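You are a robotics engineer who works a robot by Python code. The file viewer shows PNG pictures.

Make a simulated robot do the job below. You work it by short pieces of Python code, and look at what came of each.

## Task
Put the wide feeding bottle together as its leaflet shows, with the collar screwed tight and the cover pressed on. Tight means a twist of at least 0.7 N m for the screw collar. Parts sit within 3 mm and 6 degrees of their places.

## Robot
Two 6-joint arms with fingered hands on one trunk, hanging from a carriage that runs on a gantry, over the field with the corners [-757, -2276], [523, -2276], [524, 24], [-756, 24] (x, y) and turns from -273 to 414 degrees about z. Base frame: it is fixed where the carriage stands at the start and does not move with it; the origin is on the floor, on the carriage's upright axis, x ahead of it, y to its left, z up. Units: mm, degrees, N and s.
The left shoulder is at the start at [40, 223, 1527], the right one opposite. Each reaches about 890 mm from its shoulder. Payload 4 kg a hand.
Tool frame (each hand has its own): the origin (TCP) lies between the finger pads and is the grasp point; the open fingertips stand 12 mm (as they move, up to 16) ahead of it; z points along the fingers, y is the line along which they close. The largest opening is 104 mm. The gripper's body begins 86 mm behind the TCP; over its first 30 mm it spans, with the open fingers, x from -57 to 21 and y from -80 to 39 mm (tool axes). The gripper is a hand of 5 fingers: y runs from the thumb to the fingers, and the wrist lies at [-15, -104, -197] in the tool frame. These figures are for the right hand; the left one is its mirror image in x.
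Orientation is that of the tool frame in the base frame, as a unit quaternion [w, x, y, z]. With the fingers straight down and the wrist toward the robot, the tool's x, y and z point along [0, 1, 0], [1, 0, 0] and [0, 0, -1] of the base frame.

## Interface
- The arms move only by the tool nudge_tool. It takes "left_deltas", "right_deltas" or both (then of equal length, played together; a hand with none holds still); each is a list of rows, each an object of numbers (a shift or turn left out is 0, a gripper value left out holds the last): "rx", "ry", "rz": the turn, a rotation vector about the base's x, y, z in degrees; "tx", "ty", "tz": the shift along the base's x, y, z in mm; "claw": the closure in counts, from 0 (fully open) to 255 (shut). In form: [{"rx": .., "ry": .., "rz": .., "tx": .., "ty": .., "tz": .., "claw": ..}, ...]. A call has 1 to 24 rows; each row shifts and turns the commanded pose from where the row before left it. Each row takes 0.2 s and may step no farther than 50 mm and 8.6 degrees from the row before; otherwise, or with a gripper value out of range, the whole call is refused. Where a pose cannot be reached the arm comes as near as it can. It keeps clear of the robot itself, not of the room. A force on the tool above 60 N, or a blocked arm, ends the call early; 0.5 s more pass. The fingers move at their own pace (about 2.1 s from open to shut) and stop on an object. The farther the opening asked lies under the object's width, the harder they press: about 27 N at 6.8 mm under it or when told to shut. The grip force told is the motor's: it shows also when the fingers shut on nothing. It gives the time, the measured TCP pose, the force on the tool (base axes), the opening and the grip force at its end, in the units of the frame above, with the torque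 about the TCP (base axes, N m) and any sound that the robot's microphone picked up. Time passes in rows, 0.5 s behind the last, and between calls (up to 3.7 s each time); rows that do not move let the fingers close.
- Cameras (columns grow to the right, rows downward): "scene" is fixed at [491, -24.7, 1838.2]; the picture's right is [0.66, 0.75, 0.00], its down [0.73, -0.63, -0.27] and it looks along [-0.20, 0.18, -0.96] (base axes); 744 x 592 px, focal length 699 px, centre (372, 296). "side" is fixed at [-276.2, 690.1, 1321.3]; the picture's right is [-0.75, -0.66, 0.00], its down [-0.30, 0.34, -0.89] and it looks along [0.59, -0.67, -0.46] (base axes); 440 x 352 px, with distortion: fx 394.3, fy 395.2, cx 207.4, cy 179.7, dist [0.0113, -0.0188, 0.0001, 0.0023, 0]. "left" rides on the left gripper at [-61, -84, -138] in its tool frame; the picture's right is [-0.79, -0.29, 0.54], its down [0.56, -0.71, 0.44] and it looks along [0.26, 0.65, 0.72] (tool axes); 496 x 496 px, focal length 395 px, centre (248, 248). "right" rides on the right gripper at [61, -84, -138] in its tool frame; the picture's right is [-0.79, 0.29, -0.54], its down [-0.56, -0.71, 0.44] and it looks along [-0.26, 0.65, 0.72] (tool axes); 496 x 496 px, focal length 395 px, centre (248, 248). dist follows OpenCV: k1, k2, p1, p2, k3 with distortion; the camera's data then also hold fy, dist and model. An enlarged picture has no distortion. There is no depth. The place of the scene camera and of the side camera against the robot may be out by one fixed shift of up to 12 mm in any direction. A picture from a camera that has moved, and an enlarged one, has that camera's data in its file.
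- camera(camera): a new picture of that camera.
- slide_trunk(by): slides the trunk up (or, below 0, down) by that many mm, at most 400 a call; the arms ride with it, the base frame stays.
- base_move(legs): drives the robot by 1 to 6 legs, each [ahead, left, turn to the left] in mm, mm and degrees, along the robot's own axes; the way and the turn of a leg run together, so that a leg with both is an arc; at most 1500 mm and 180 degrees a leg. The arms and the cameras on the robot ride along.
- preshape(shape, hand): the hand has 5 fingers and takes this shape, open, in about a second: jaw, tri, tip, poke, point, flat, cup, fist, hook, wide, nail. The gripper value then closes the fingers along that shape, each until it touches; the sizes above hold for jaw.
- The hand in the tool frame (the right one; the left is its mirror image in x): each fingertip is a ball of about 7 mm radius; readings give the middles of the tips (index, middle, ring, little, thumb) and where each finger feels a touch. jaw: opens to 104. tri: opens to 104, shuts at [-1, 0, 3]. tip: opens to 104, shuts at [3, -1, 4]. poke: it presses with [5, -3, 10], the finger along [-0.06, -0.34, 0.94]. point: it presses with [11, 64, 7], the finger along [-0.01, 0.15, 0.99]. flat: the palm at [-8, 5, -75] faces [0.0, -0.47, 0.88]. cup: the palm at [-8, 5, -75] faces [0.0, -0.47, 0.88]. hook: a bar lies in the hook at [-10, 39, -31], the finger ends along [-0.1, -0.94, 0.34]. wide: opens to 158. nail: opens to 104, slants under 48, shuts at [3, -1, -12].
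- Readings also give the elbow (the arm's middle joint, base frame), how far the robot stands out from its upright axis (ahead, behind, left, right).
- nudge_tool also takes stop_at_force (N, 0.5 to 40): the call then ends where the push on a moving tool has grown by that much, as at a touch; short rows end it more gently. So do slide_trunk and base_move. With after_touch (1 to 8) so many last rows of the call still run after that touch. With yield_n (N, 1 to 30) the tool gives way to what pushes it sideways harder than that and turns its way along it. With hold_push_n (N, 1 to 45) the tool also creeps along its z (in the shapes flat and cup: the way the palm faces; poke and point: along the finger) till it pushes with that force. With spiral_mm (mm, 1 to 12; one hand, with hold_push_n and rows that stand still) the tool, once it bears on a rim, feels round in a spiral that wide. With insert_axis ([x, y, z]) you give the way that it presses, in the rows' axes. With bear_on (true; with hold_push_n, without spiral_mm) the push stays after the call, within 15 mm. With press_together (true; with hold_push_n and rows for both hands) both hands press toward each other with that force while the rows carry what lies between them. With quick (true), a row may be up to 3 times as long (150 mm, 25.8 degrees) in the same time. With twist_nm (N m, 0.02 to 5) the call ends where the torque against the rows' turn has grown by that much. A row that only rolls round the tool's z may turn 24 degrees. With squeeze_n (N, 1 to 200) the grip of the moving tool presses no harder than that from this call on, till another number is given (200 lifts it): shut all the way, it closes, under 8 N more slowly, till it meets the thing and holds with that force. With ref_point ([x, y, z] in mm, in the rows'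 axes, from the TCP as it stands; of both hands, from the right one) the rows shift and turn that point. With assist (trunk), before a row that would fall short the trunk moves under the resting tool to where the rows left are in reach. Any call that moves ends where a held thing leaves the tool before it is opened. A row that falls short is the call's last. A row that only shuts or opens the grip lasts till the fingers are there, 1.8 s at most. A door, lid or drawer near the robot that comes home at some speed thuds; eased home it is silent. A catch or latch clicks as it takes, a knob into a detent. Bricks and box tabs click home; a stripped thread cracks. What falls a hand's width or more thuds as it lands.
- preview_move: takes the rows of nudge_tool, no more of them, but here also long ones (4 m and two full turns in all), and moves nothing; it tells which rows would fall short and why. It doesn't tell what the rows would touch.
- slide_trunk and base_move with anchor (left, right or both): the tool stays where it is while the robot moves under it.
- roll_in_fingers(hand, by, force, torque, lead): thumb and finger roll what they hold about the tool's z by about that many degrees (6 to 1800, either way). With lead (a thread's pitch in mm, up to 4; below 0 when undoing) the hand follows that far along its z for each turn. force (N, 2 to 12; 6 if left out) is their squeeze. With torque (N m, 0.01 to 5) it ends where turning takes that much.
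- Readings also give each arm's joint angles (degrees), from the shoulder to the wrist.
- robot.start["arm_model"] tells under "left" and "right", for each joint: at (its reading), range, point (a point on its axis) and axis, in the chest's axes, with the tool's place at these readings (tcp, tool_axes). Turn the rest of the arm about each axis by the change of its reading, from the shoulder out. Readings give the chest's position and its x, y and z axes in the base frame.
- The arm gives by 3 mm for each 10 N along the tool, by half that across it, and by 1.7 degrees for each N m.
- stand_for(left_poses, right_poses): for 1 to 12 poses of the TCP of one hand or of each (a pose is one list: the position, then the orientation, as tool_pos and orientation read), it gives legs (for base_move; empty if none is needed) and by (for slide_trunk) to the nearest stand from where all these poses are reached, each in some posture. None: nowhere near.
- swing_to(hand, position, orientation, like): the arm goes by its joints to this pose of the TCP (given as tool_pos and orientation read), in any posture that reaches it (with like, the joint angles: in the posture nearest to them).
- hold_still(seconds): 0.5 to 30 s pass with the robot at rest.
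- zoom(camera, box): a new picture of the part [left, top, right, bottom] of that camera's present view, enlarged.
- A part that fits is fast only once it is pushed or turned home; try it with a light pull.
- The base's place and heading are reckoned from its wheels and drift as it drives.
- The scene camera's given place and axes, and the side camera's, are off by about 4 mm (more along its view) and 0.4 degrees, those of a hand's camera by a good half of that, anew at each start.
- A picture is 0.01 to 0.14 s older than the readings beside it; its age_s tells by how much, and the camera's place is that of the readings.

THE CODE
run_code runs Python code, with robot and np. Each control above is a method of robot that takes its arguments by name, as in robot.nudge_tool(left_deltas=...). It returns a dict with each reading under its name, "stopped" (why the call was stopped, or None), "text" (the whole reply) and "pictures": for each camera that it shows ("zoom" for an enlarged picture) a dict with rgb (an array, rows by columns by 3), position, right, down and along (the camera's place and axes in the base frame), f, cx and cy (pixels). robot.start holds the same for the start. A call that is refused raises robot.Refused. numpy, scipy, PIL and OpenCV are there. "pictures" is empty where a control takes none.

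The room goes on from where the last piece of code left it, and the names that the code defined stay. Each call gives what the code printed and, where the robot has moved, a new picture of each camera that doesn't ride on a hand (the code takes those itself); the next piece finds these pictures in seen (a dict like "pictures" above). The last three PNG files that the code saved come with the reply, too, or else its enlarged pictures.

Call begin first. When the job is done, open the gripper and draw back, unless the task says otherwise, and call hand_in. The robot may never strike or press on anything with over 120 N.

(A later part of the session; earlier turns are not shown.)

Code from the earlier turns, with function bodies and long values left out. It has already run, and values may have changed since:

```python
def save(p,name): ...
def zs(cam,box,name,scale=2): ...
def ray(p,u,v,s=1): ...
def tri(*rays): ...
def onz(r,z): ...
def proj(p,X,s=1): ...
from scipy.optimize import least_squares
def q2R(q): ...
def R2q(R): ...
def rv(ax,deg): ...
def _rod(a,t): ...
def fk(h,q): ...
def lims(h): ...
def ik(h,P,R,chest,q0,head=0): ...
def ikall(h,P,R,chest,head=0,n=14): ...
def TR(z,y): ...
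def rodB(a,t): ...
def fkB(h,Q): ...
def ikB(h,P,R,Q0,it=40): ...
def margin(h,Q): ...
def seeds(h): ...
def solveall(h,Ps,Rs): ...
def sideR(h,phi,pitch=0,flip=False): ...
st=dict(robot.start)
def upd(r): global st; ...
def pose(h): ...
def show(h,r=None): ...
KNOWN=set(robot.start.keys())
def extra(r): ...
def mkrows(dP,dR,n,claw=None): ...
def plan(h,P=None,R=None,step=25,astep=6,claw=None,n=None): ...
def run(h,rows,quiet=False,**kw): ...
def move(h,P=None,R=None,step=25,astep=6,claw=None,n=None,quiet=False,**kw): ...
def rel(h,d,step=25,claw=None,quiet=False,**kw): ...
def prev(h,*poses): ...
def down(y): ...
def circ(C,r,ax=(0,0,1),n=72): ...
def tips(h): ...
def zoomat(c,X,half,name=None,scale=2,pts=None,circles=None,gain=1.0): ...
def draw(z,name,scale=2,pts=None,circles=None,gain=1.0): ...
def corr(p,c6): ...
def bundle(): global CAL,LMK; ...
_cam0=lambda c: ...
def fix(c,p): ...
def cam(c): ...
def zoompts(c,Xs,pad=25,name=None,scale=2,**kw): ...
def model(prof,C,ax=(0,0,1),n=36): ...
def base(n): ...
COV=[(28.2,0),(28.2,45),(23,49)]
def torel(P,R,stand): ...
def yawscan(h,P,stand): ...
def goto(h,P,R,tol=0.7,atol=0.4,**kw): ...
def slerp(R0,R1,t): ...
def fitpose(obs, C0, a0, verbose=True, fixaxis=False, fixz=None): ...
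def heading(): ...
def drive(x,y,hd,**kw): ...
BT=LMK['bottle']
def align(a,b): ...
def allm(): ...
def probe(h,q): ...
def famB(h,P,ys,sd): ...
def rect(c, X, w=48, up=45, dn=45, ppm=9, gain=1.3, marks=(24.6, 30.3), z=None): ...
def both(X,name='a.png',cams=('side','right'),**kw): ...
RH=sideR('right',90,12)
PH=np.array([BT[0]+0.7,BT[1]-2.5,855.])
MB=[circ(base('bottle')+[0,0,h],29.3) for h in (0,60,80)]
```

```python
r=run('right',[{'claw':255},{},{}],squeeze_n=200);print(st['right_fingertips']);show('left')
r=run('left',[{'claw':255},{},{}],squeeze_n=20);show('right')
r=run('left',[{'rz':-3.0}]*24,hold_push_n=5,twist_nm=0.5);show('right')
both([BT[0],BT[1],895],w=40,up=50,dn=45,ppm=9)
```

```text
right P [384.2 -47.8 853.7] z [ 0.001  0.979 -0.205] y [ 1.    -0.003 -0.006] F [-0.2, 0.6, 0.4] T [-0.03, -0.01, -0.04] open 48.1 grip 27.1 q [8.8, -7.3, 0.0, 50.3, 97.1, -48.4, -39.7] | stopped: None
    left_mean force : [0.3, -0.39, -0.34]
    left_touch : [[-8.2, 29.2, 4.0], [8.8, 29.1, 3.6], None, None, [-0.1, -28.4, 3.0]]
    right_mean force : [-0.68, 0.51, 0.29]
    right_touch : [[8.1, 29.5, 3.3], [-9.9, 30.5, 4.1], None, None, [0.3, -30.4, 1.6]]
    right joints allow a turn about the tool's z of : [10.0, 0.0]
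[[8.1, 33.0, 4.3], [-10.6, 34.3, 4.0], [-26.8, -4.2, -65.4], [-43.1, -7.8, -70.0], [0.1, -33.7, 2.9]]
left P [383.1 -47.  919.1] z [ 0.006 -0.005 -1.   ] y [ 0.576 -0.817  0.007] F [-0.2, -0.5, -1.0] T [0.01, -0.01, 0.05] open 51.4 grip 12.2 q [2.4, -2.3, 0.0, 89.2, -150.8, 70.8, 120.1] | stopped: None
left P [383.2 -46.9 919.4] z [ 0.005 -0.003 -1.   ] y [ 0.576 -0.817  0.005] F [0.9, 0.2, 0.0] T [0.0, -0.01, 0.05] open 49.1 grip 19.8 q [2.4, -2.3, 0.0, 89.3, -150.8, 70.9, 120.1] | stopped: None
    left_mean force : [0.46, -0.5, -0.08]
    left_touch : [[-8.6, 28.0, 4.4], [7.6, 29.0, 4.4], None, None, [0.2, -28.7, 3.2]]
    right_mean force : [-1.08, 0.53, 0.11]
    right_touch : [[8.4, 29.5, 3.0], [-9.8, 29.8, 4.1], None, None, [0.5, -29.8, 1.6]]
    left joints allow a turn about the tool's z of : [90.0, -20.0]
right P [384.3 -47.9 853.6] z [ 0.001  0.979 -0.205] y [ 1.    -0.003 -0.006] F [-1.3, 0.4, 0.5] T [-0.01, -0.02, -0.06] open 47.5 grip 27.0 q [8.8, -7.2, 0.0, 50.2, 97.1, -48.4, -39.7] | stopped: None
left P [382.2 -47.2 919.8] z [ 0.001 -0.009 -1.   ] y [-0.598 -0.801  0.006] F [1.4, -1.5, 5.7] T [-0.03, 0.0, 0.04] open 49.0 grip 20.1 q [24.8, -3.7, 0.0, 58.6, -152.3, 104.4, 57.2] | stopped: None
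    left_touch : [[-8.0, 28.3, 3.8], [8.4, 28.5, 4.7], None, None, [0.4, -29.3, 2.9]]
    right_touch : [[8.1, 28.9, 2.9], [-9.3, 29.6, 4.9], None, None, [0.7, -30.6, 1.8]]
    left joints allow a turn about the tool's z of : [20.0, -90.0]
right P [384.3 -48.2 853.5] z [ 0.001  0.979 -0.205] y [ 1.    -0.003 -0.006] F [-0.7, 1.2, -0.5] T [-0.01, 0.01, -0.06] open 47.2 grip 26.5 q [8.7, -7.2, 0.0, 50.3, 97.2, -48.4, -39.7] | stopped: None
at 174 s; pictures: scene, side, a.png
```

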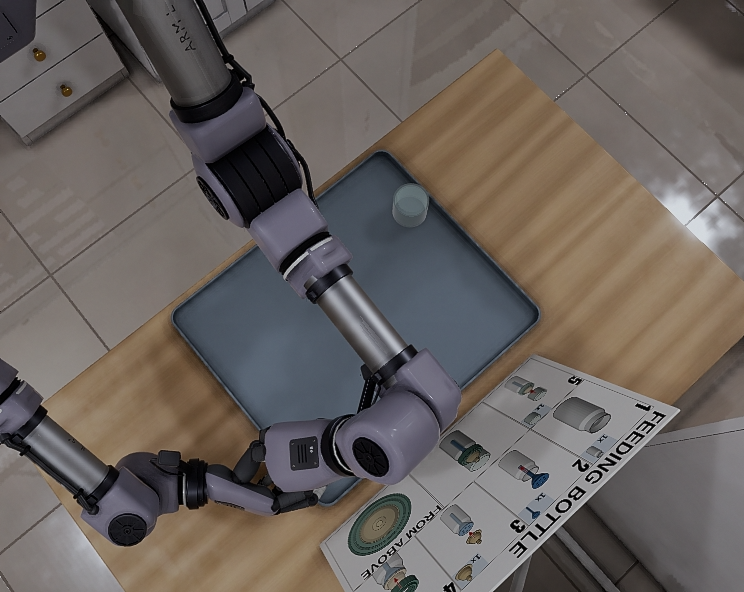

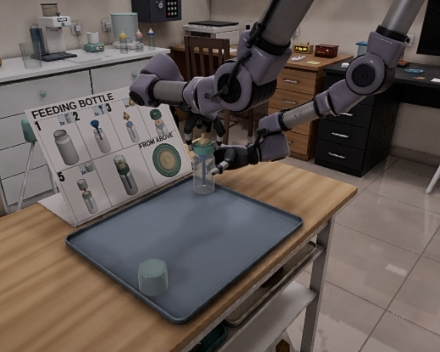

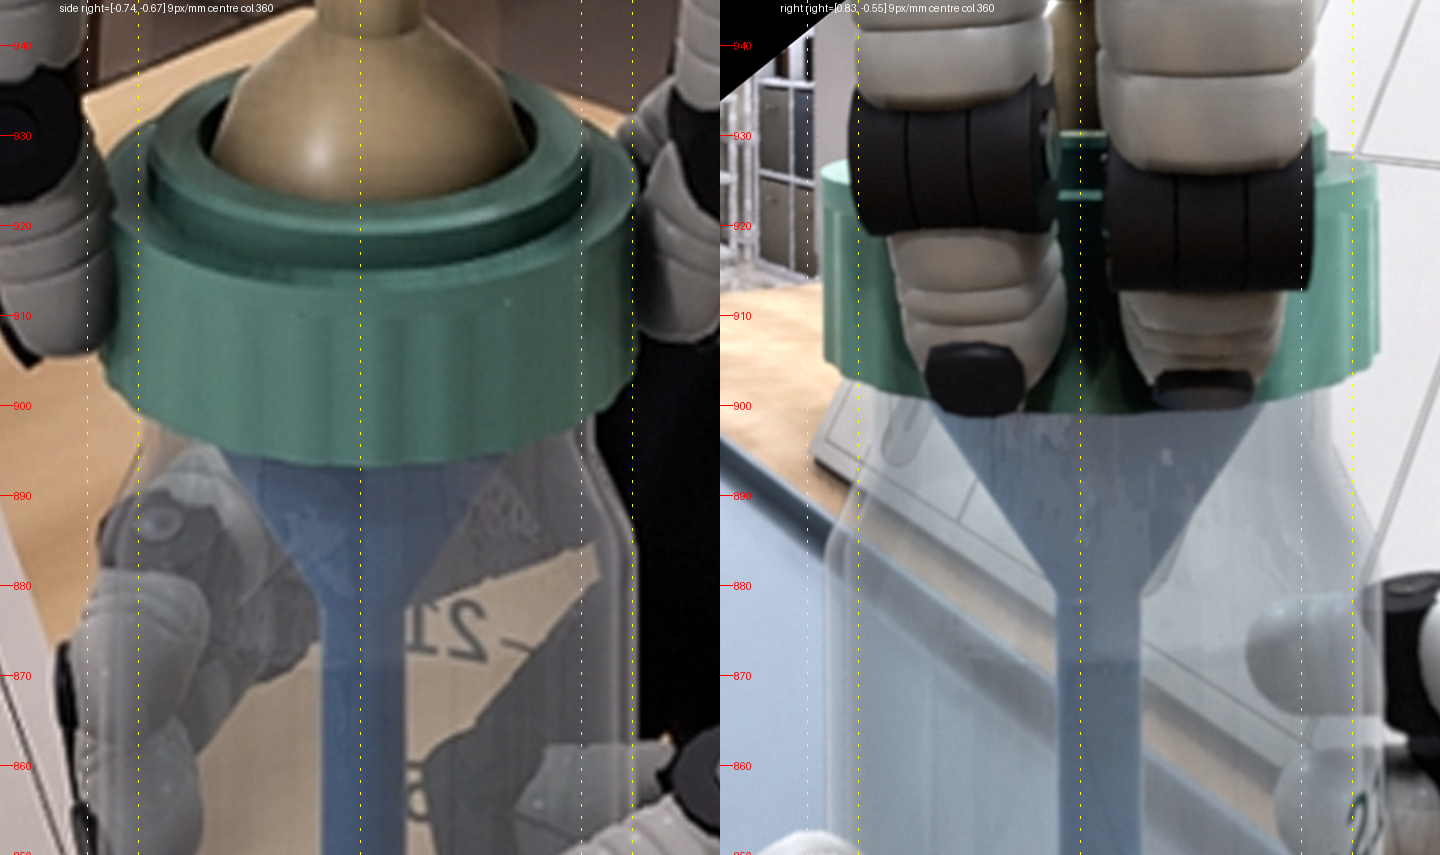

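```python
total=72
def yawL():
    R=pose('left')[1];return np.degrees(np.arctan2(R[1,1],R[0,1]))
def regrip(z,yaw=-52,sq=20):
    run('left',[{'claw':78},{}],quiet=True)
    move('left',[383.0,-46.8,z],down(yaw),astep=8,quiet=True)
    r=run('left',[{'claw':255},{},{}],quiet=True,squeeze_n=sq);print('  regrip',pose('left')[0],st['left_opening'],r.get('left_mean force '),r.get('left_touch'))
def stroke(step=3.3,n=24,tw=0.4,push=5):
    global total
    y0=yawL();r=run('left',[{'rz':-step}]*n,quiet=True,hold_push_n=push,twist_nm=tw);total+=y0-yawL()
    print('total',round(total),'P',pose('left')[0],'F',st['left_force'],'T',st['left_ft_torque'],'RT',st['right_ft_torque'],'stopped',r['stopped'],{k:v for k,v in r.items() if k not in KNOWN and 'touch' not in k and 'allow' not in k});return r
for i in range(2):
    regrip(919.0-0.65*(i+1));r=stroke()
    if r['stopped']:break
both([BT[0],BT[1],895],w=40,up=50,dn=45,ppm=9)
```

```text
regrip [384.8 -45.6 913.9] 49.2 None [[-7.4, 29.0, 3.7], [8.7, 28.9, 3.9], None, None, [-1.4, -30.4, 2.8]]
total 151 P [386.2 -47.3 912.5] F [0.8, -2.5, 4.6] T [0.02, -0.02, 0.06] RT [-0.03, -0.08, -0.02] stopped None {}
  regrip [381.3 -43.9 915.9] 50.4 None [[-9.4, 32.0, 4.3], [8.3, 31.5, 3.7], None, None, [-0.3, -26.5, 2.9]]
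total 230 P [383.4 -45.3 914.8] F [5.1, -1.2, 4.3] T [0.07, -0.05, 0.09] RT [-0.01, -0.12, -0.04] stopped None {}
at 199 s; pictures: scene, side, a.png
```

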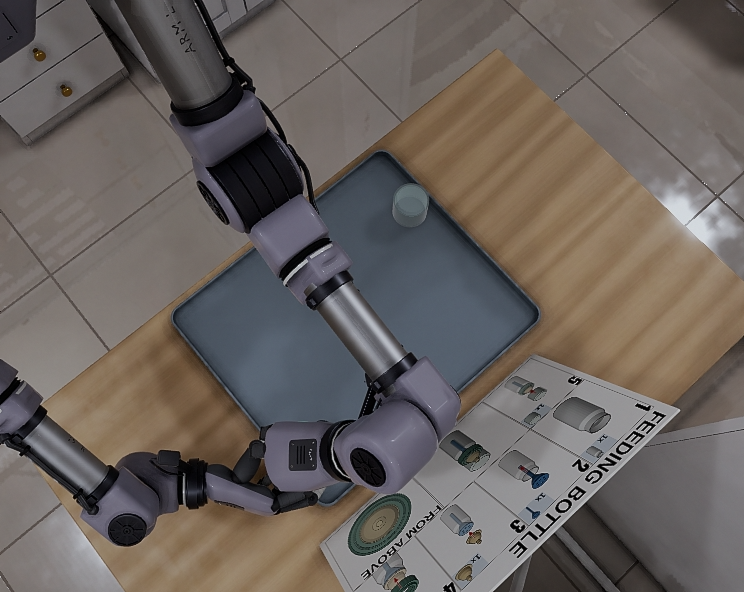

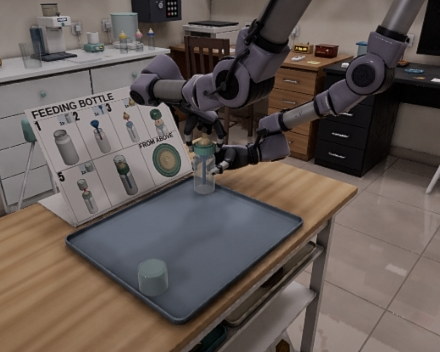

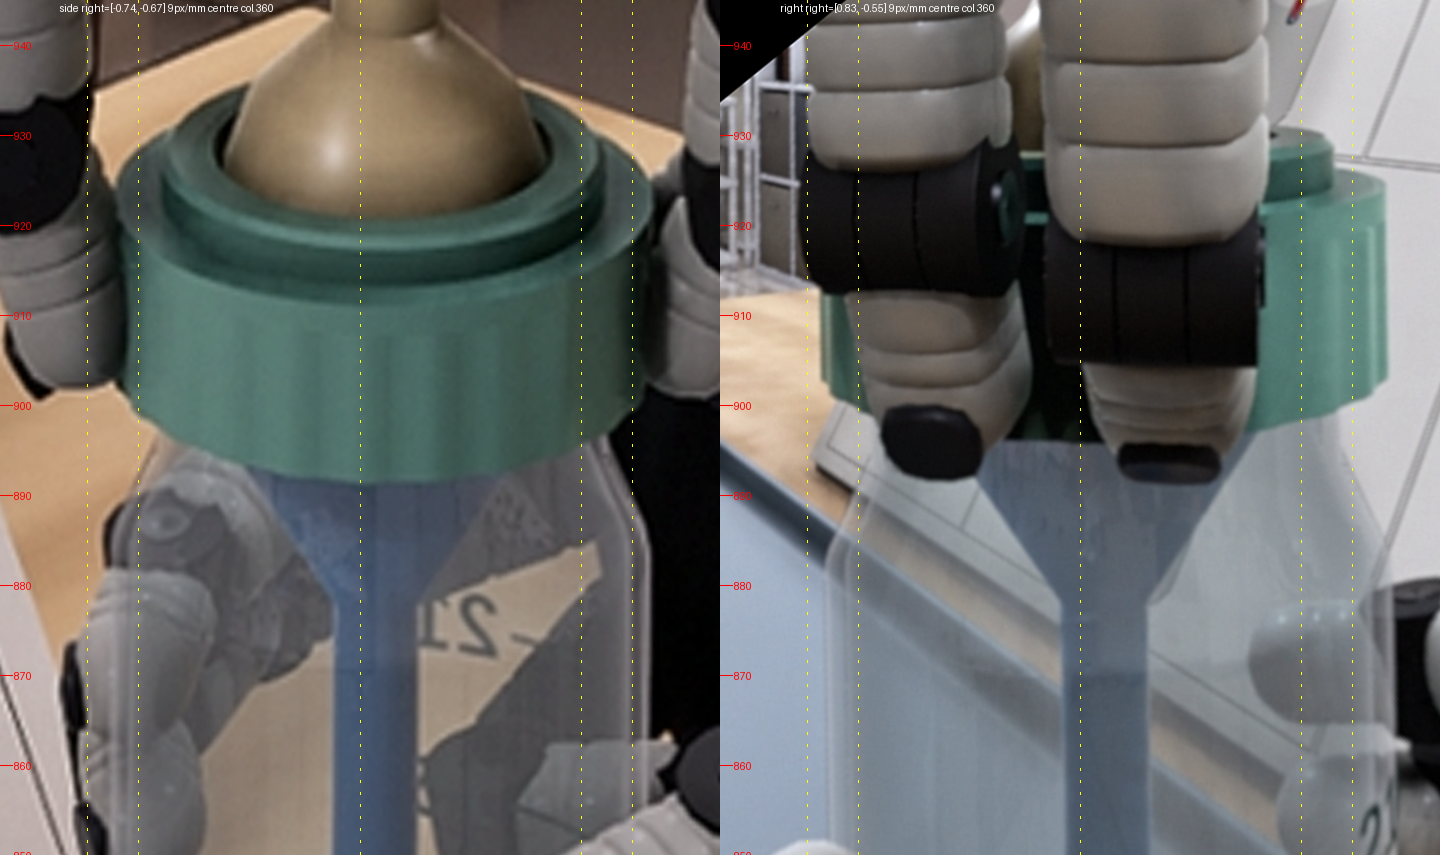

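```python
def centre_from(t):
    a=np.array([t[0],t[1],t[4]],float)[:,:2]
    s=least_squares(lambda c:np.linalg.norm(a-c,axis=1)-29.6,[0,0]);return s.x
def grip_left(sq):
    r=run('left',[{'claw':255},{},{},{}],quiet=True,squeeze_n=sq);t=r.get('left_touch')
    mf=[v for k,v in r.items() if k.startswith('left_mean')][0]
    c=centre_from(t) if t and all(t[i] is not None for i in(0,1,4)) else None
    print('  grip P',pose('left')[0],'open',st['left_opening'],'F',mf,'centre',c,t);return c,np.array(mf)
def back(yaw=-52,d=(0,0,0)):
    run('left',[{'claw':78},{}],quiet=True)
    dy=yaw-yawL();run('left',mkrows(np.array(d,float),np.array([0,0,dy]),max(1,int(np.ceil(abs(dy)/8)))),quiet=True)
back(d=(1.2,-2.0,2.5));show('left')
both([BT[0],BT[1],905],w=55,up=45,dn=35,ppm=7)
c,mf=grip_left(6)
```

```text
left P [382.2 -46.6 914.4] z [-0.004  0.005 -1.   ] y [ 0.613 -0.79  -0.006] F [-0.4, 0.5, -0.5] T [0.01, 0.03, 0.02] open 72.7 grip 0.0 q [1.9, -2.9, 0.0, 89.2, -152.7, 69.3, 122.5] | stopped: None
  grip P [382.2 -46.8 914.2] open 52.8 F [0.59, -0.53, 0.03] centre [-0.9  0.5] [[-7.6, 29.1, 4.6], [8.4, 28.5, 3.7], None, None, [1.0, -28.8, 3.5]]
at 206 s; pictures: scene, side, a.png
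```

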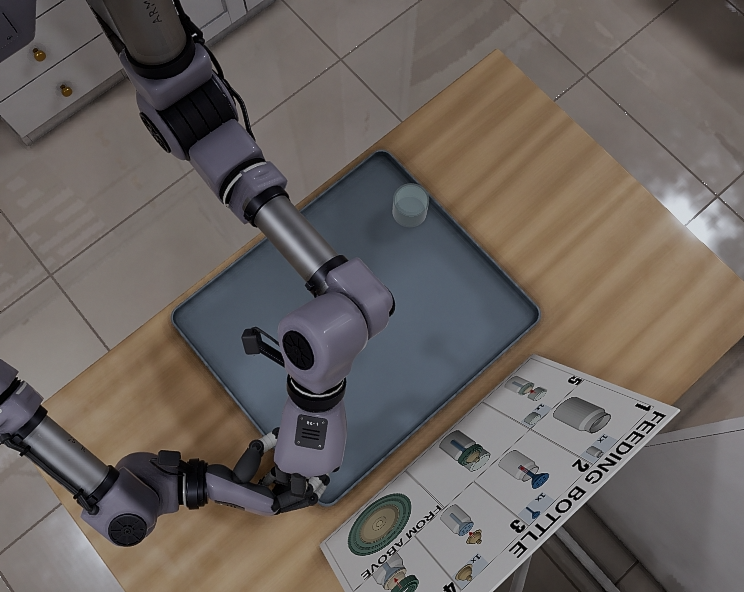

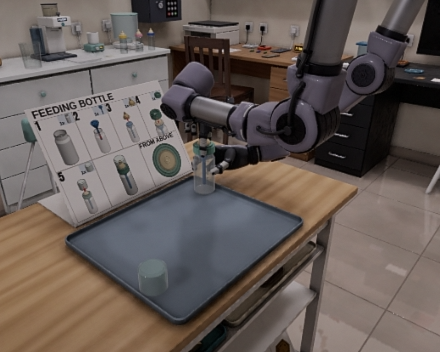

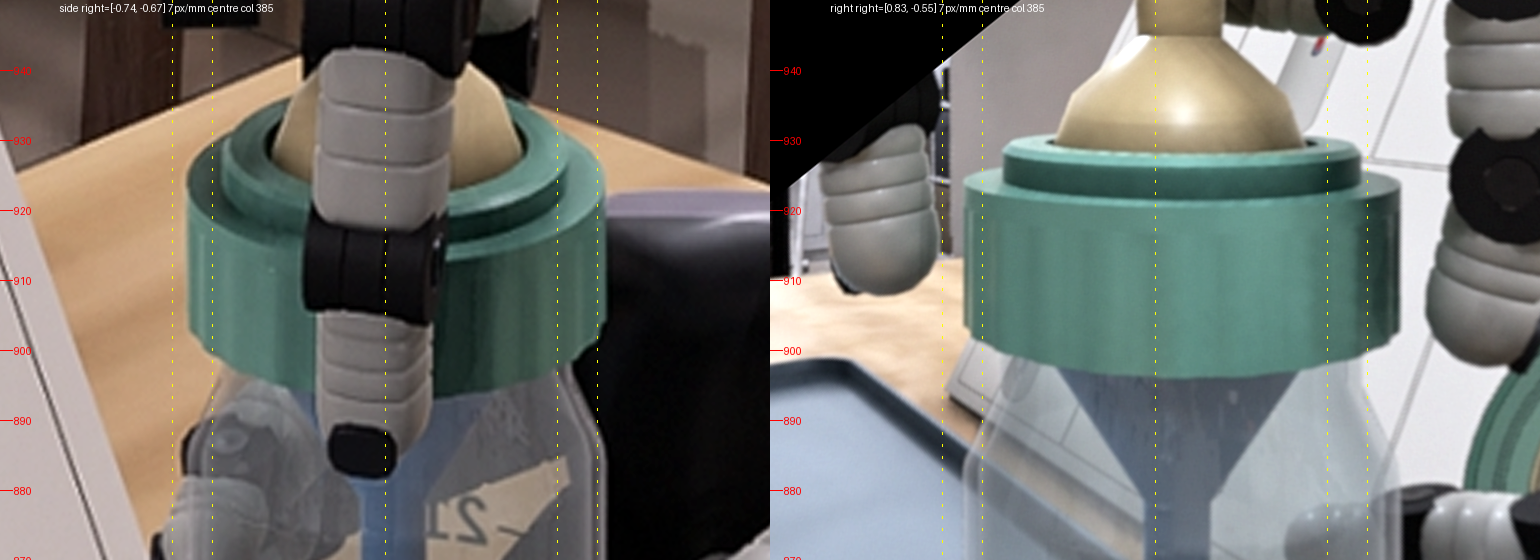

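```python
c,mf=grip_left(200)
r=stroke(tw=0.3)
if not r['stopped']:
    back(d=(0,0,1.0));c,mf=grip_left(200);r=stroke(tw=0.3)
both([BT[0],BT[1],895],w=40,up=50,dn=45,ppm=9)
```

```text
grip P [382.  -46.8 914.3] open 46.1 F [0.6, -0.96, 0.16] centre [1.3 0.6] [[-6.8, 28.9, 4.0], [8.5, 29.1, 3.3], None, None, [1.1, -28.6, 3.1]]
total 309 P [383.4 -47.  912.4] F [1.6, 0.6, 4.3] T [0.01, -0.05, 0.06] RT [-0.01, 0.0, -0.06] stopped None {}
  grip P [382.3 -47.  910.9] open 46.1 F [0.33, -0.59, 0.12] centre [0.2 1.3] [[-7.3, 29.8, 4.1], [9.1, 29.4, 3.9], None, None, [-0.7, -27.9, 3.5]]
total 388 P [384.  -47.8 909.5] F [2.9, -0.8, 5.4] T [0.01, -0.01, 0.07] RT [-0.01, -0.05, -0.07] stopped None {}
at 225 s; pictures: scene, side, a.png
```

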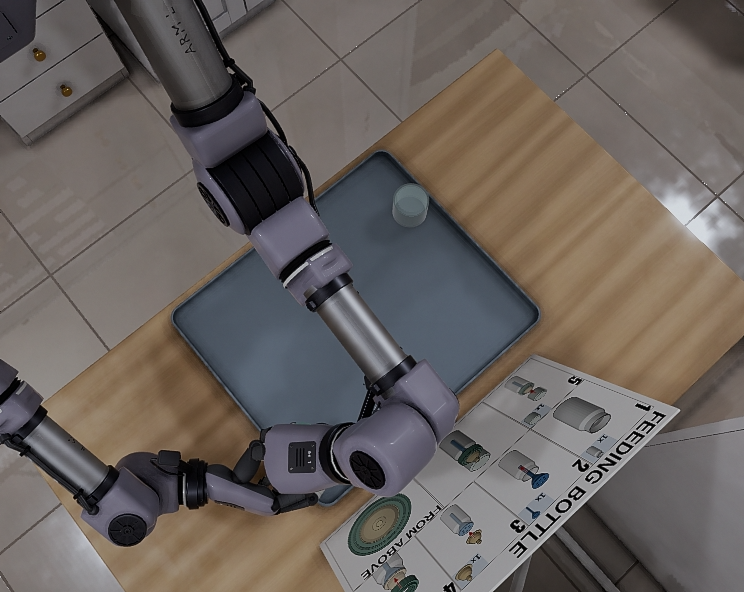

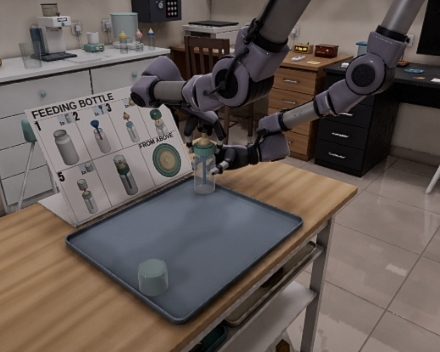

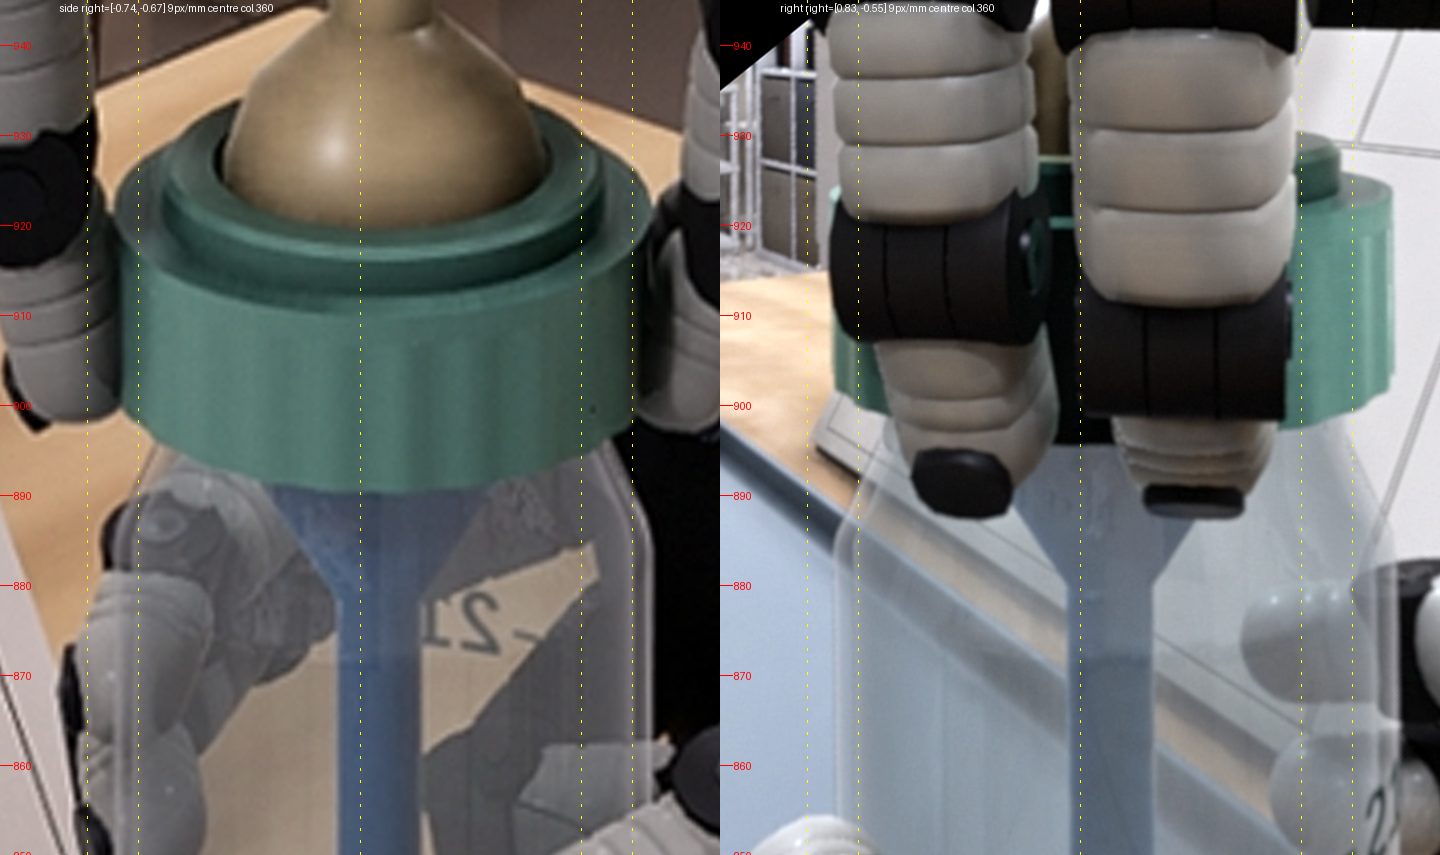

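```python
back(d=(0.6,-0.6,8.0));c,mf=grip_left(200);r=stroke(tw=0.3)
if not r['stopped']:
    back(d=(0,0,3.0));c,mf=grip_left(200);r=stroke(tw=0.3)
both([BT[0],BT[1],895],w=40,up=50,dn=45,ppm=9)
```

```text
grip P [383.9 -47.7 917. ] open 46.4 F [0.47, -0.41, 0.26] centre [1.3 1.9] [[-7.7, 30.2, 4.0], [8.2, 30.8, 4.0], None, None, [0.7, -27.8, 2.8]]
total 467 P [384.2 -48.6 916. ] F [2.9, -1.4, 3.4] T [0.01, -0.06, 0.05] RT [0.02, -0.07, -0.1] stopped None {}
  grip P [382.5 -47.3 914.4] open 46.7 F [0.19, -0.52, -0.01] centre [0.6 1.5] [[-7.0, 30.1, 4.3], [9.9, 29.6, 3.3], None, None, [0.8, -28.1, 3.0]]
total 526 P [386.8 -49.2 914.1] F [0.9, -0.9, 0.7] T [-0.01, -0.01, 0.24] RT [-0.01, -0.06, -0.23] stopped stopped in row 19 (left hand): the torque grew by the amount asked; the commanded pose is now the measured one {'stopped in row 19 (left hand)': 'the torque grew by the amount asked; the commanded pose is now the measured one'}
at 250 s; pictures: scene, side, a.png
```

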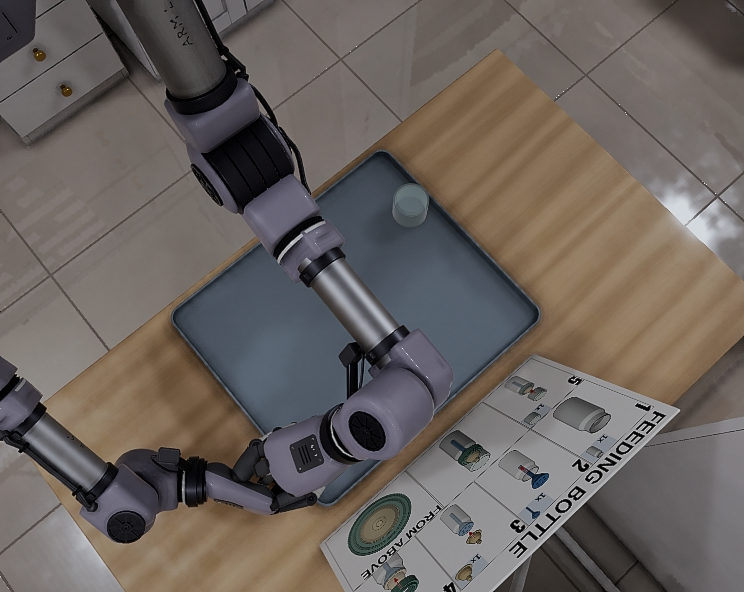

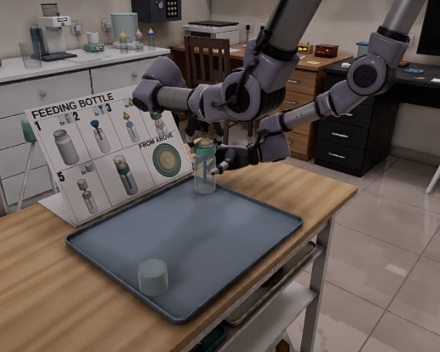

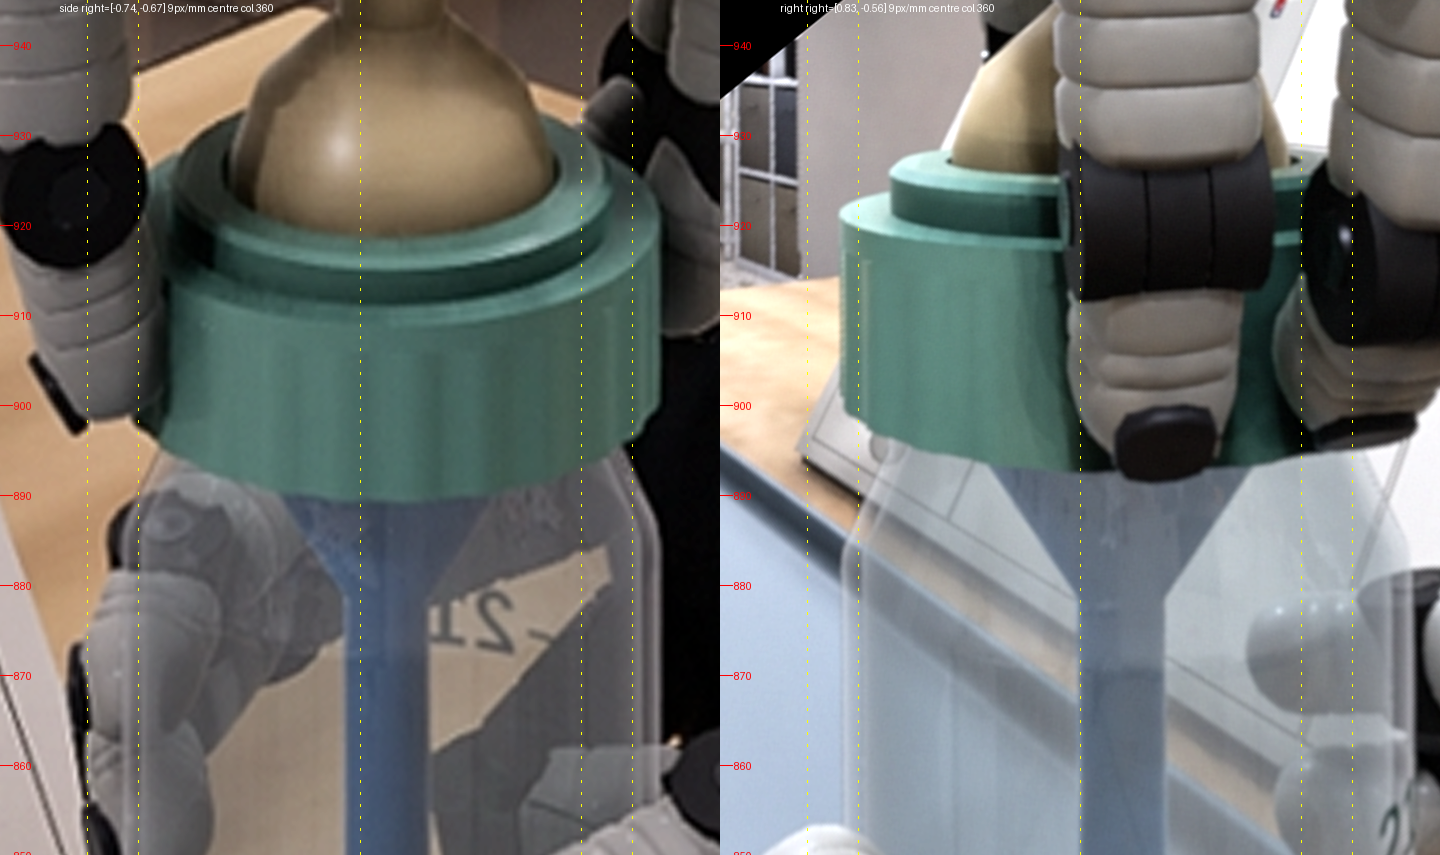

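```python
back(yaw=-65,d=(0,0,0.5));c,mf=grip_left(200)
def tstep(a):
    r=run('left',[{'rz':-a/2},{'rz':-a/2},{},{},{}],quiet=True,twist_nm=0.6)
    print('yaw',round(yawL(),1),'T',st['left_ft_torque'],'RT',st['right_ft_torque'],'F',st['left_force'],'grip',st['left_finger_force'],st['right_finger_force'],'open',st['left_opening'],st['right_opening'],r['stopped'],{k:v for k,v in r.items() if k not in KNOWN and 'touch' not in k and 'allow' not in k and 'mean' not in k});return r
for i in range(8):
    r=tstep(2.5)
    if st['left_ft_torque'][2]>0.8 or r['stopped']:break
print(r.get('left_touch'),r.get('right_touch'))
both([BT[0],BT[1],895],w=40,up=50,dn=45,ppm=9)
```

```text
grip P [383.7 -48.9 913.9] open 45.7 F [0.21, 0.14, 0.0] centre [-3.7  0. ] [[-9.2, 28.5, 3.8], [7.8, 27.2, 4.7], None, None, [0.1, -28.7, 3.5]]
yaw -67.2 T [0.01, 0.01, 0.21] RT [0.03, -0.07, -0.23] F [1.4, 0.4, 0.3] grip 27.5 26.8 open 45.7 45.2 None {}
yaw -69.4 T [-0.02, 0.01, 0.33] RT [-0.01, -0.09, -0.39] F [1.6, 0.6, 0.5] grip 27.3 26.9 open 45.0 45.2 None {}
yaw -71.8 T [0.03, -0.01, 0.42] RT [-0.02, -0.1, -0.41] F [1.3, 0.2, -0.6] grip 27.1 27.5 open 44.6 45.2 None {}
yaw -74.1 T [-0.01, -0.03, 0.48] RT [-0.01, -0.07, -0.48] F [1.0, -0.4, 0.4] grip 27.3 27.1 open 44.6 45.2 None {}
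yaw -76.7 T [-0.02, -0.01, 0.55] RT [-0.04, 0.01, -0.51] F [-0.1, -0.6, 0.1] grip 26.5 27.1 open 44.6 45.2 None {}
yaw -79.0 T [-0.05, 0.0, 0.6] RT [-0.04, -0.04, -0.58] F [1.0, -1.7, 0.1] grip 27.0 26.6 open 44.7 45.2 None {}
yaw -81.4 T [-0.02, -0.04, 0.61] RT [-0.06, -0.04, -0.62] F [0.8, -1.5, 0.0] grip 26.9 26.7 open 44.7 45.2 None {}
yaw -83.7 T [-0.06, -0.05, 0.63] RT [0.0, -0.06, -0.67] F [2.1, -2.0, 0.0] grip 27.6 27.0 open 44.8 45.2 None {}
[[-9.2, 29.0, 3.7], [7.7, 27.8, 4.1], None, None, [0.2, -29.3, 2.9]] [[8.7, 27.1, 3.4], [-9.6, 28.2, 2.8], None, None, [0.3, -30.6, -1.0]]
at 268 s; pictures: scene, side, a.png
```

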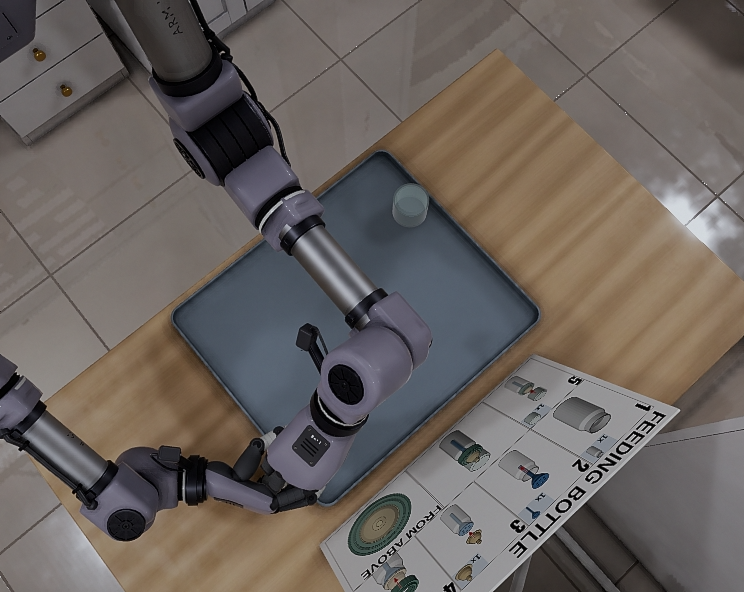

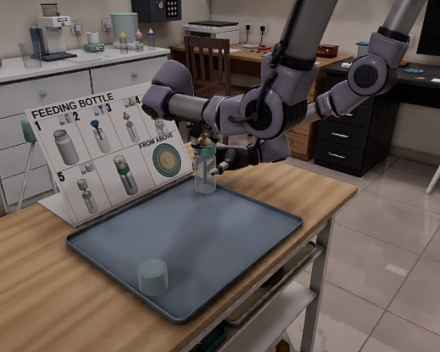

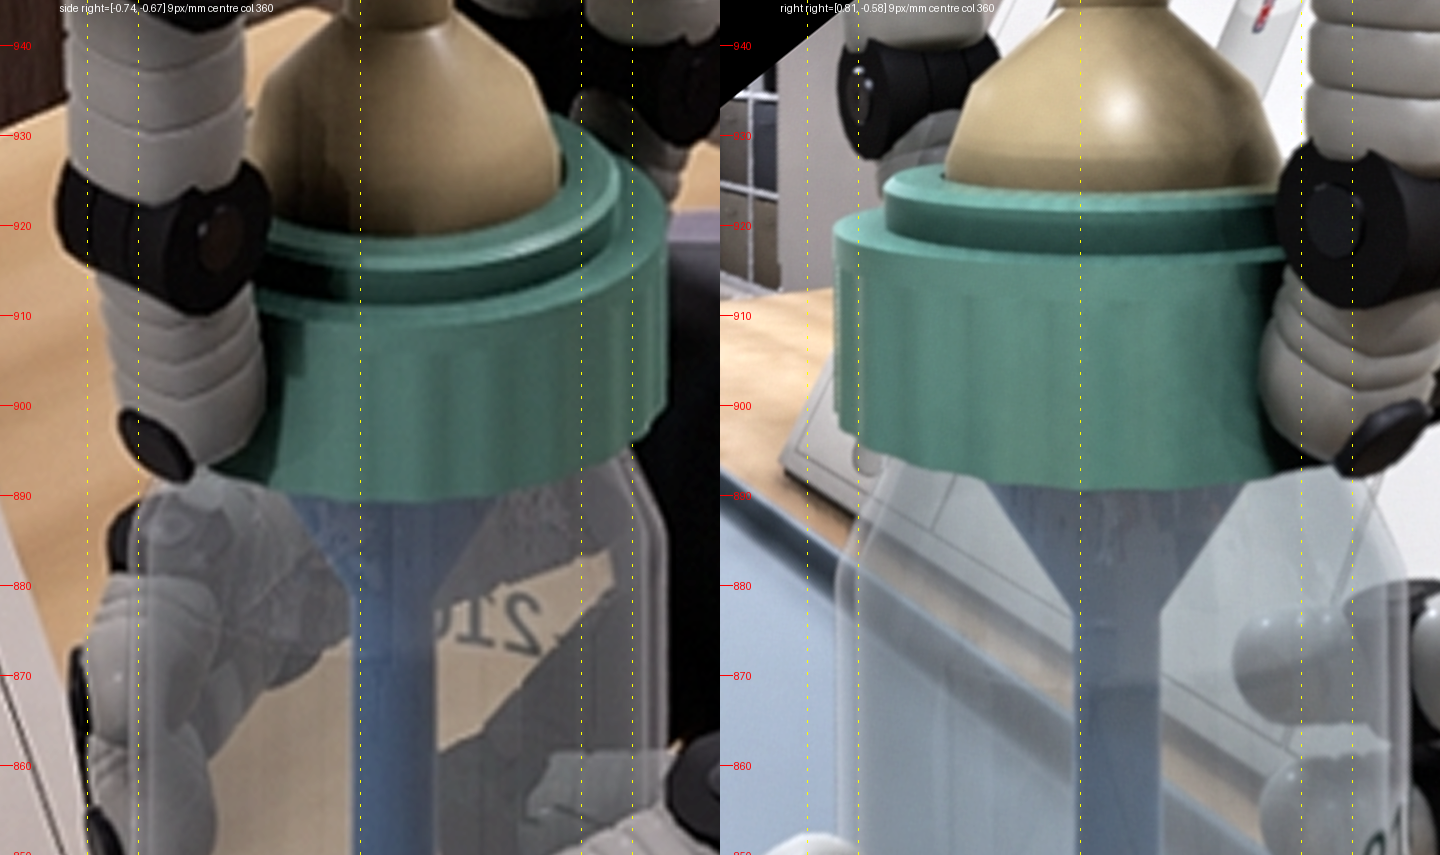

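```python
for i in range(7):
    r=tstep(5)
    if st['left_ft_torque'][2]>0.9 or r['stopped']:break
print(r.get('left_touch'),r.get('right_touch'))
both([BT[0],BT[1],895],w=40,up=50,dn=45,ppm=9)
```

```text
yaw -88.9 T [-0.16, -0.04, 0.75] RT [-0.01, 0.02, -0.75] F [0.8, -3.3, -0.4] grip 26.7 26.4 open 44.8 45.0 None {}
yaw -93.9 T [-0.22, -0.01, 0.61] RT [-0.04, -0.06, -0.62] F [2.3, -5.0, 0.5] grip 27.1 26.9 open 44.8 44.5 None {}
yaw -98.9 T [-0.21, 0.04, 0.73] RT [-0.22, -0.09, -0.69] F [1.6, -7.1, -0.2] grip 27.0 26.6 open 44.8 43.2 None {}
yaw -103.6 T [-0.24, 0.02, 0.8] RT [-0.22, -0.1, -0.8] F [1.8, -7.2, 0.1] grip 27.0 27.5 open 44.9 41.6 None {}
yaw -108.9 T [-0.24, 0.07, 0.68] RT [-0.11, 0.01, -0.65] F [0.7, -6.9, 0.5] grip 26.9 26.8 open 44.9 41.2 None {}
yaw -113.5 T [-0.2, -0.01, 0.87] RT [-0.12, -0.05, -0.87] F [0.4, -7.9, 0.2] grip 26.7 26.7 open 45.0 41.2 None {}
yaw -118.2 T [-0.22, 0.03, 0.98] RT [-0.22, -0.19, -0.96] F [1.8, -8.6, 0.5] grip 26.9 27.1 open 45.0 41.3 None {}
[[-9.1, 31.1, 3.9], [8.3, 28.7, 4.4], None, None, [-0.1, -28.5, 3.1]] [[7.5, 26.1, 2.2], [-9.7, 26.2, 2.1], [-26.4, 14.4, -29.5], None, [0.2, -30.3, -3.0]]
at 279 s; pictures: scene, side, a.png
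```

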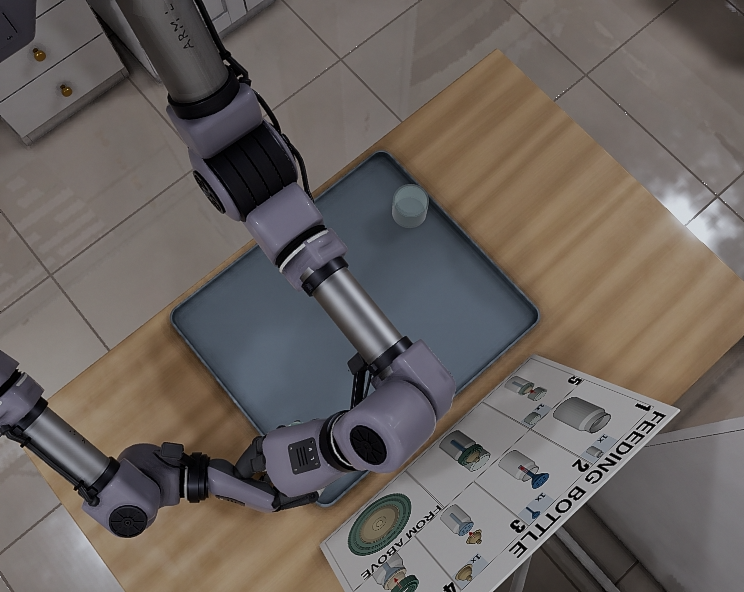

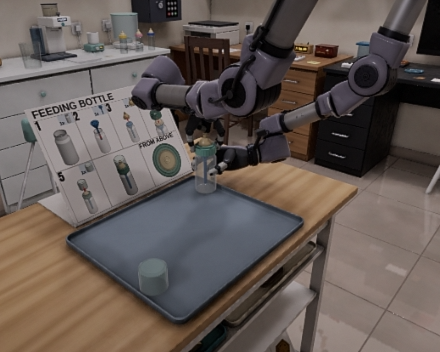

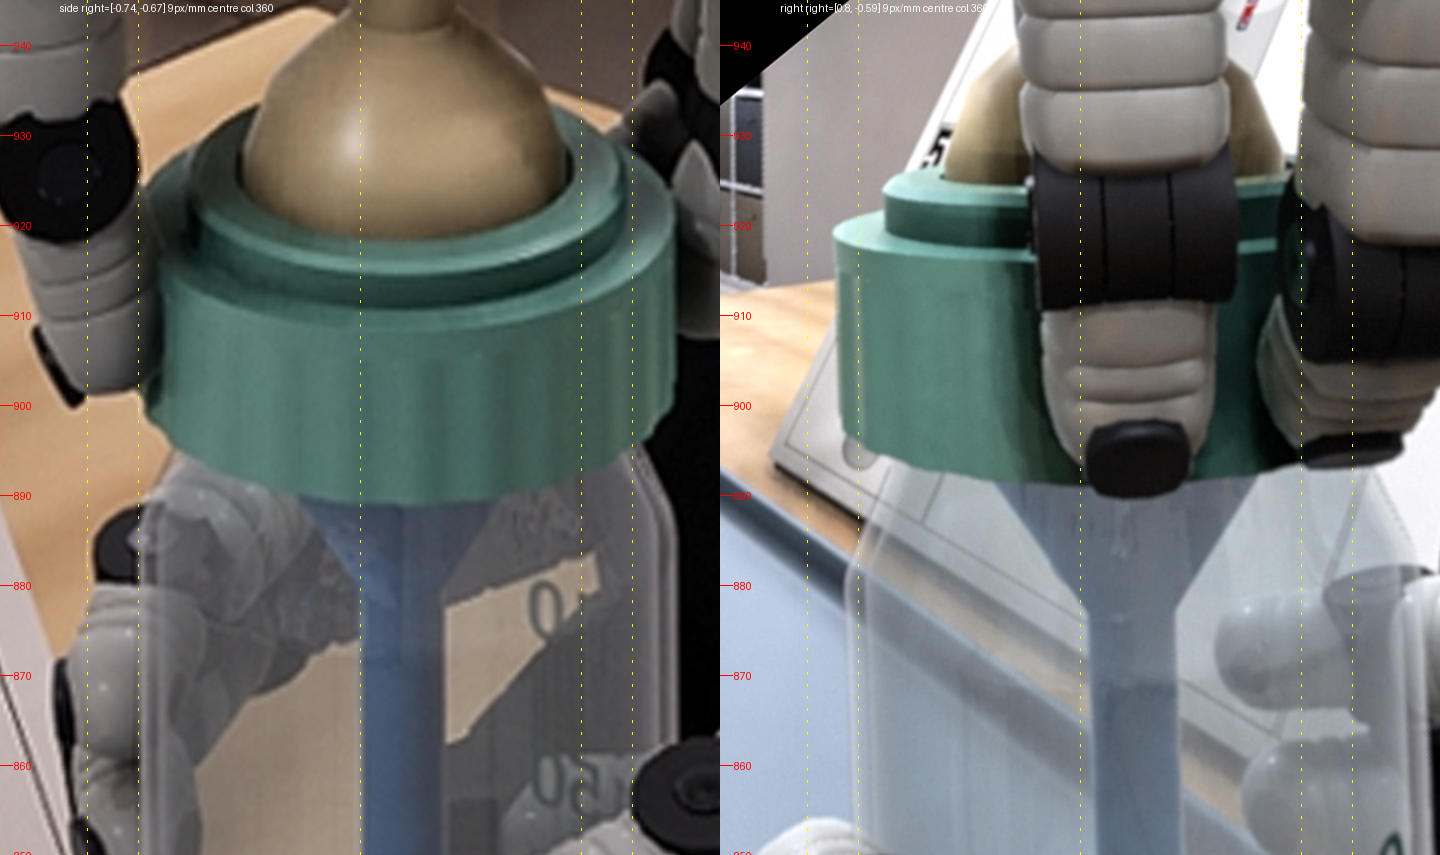

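```python
r=run('left',[{'rz':1.5},{'rz':1.5},{}],quiet=True);print(st['left_ft_torque'],st['left_force'])
r=run('left',[{'claw':70},{}],quiet=True);show('left');show('right')
r=run('right',[{'claw':255},{},{}],quiet=True,squeeze_n=5)
r=run('right',[{'claw':85},{},{'claw':50},{}]);
rel('left',[0,0,75],step=12,quiet=True)
move('left',[330,60,1000],down(-65))
za=zoompts('scene',[BT],30,'b.png',1.5,gain=1.3,circles=[circ([BT[0],BT[1],924.5],25)])
both([BT[0],BT[1],875],w=48,up=90,dn=105,ppm=5)
zc=zoompts('scene',[base('cover')],30,'c.png',1.5,gain=1.3,circles=model(COV,base('cover')))
```

```text
[-0.22, 0.06, 0.78] [0.0, -7.1, 1.1]
left P [385.6 -52.  914.2] z [ 0.001 -0.013 -1.   ] y [-0.414 -0.91   0.011] F [-0.2, -0.7, 0.3] T [0.0, -0.01, 0.0] open 76.0 grip 0.1 q [21.8, -3.1, 0.0, 61.8, -148.1, 98.3, 67.4] | stopped: None
right P [384.1 -46.7 853.5] z [ 0.012  0.979 -0.202] y [ 1.    -0.014 -0.006] F [-1.9, 2.1, 3.8] T [-0.01, 0.05, -0.07] open 41.3 grip 26.5 q [8.3, -7.3, 0.0, 50.8, 97.4, -47.9, -39.8] | stopped: None
right P [384.4 -47.4 853.7] z [ 0.009  0.979 -0.205] y [ 1.    -0.011 -0.005] F [0.0, 0.5, 0.8] T [0.0, -0.01, -0.02] open 83.8 grip 0.0 q [8.4, -7.2, 0.0, 50.5, 97.6, -48.0, -40.1] | stopped: None
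    left_mean force : [-0.05, 0.19, -0.09]
    right_mean force : [-0.14, 0.38, 0.56]
    right joints allow a turn about the tool's z of : [10.0, -10.0]
left P [ 328.3   57.  1001.4] z [ 0.003 -0.005 -1.   ] y [ 0.422 -0.907  0.006] F [0.2, 0.1, -0.2] T [-0.01, -0.03, -0.02] open 75.9 grip 0.0 q [-1.4, 19.0, 0.0, 105.6, -128.7, 83.4, 122.2] | stopped: None
    left joints allow a turn about the tool's z of : [50.0, -50.0]
at 290 s; pictures: scene, side, b.png, a.png, c.png
```

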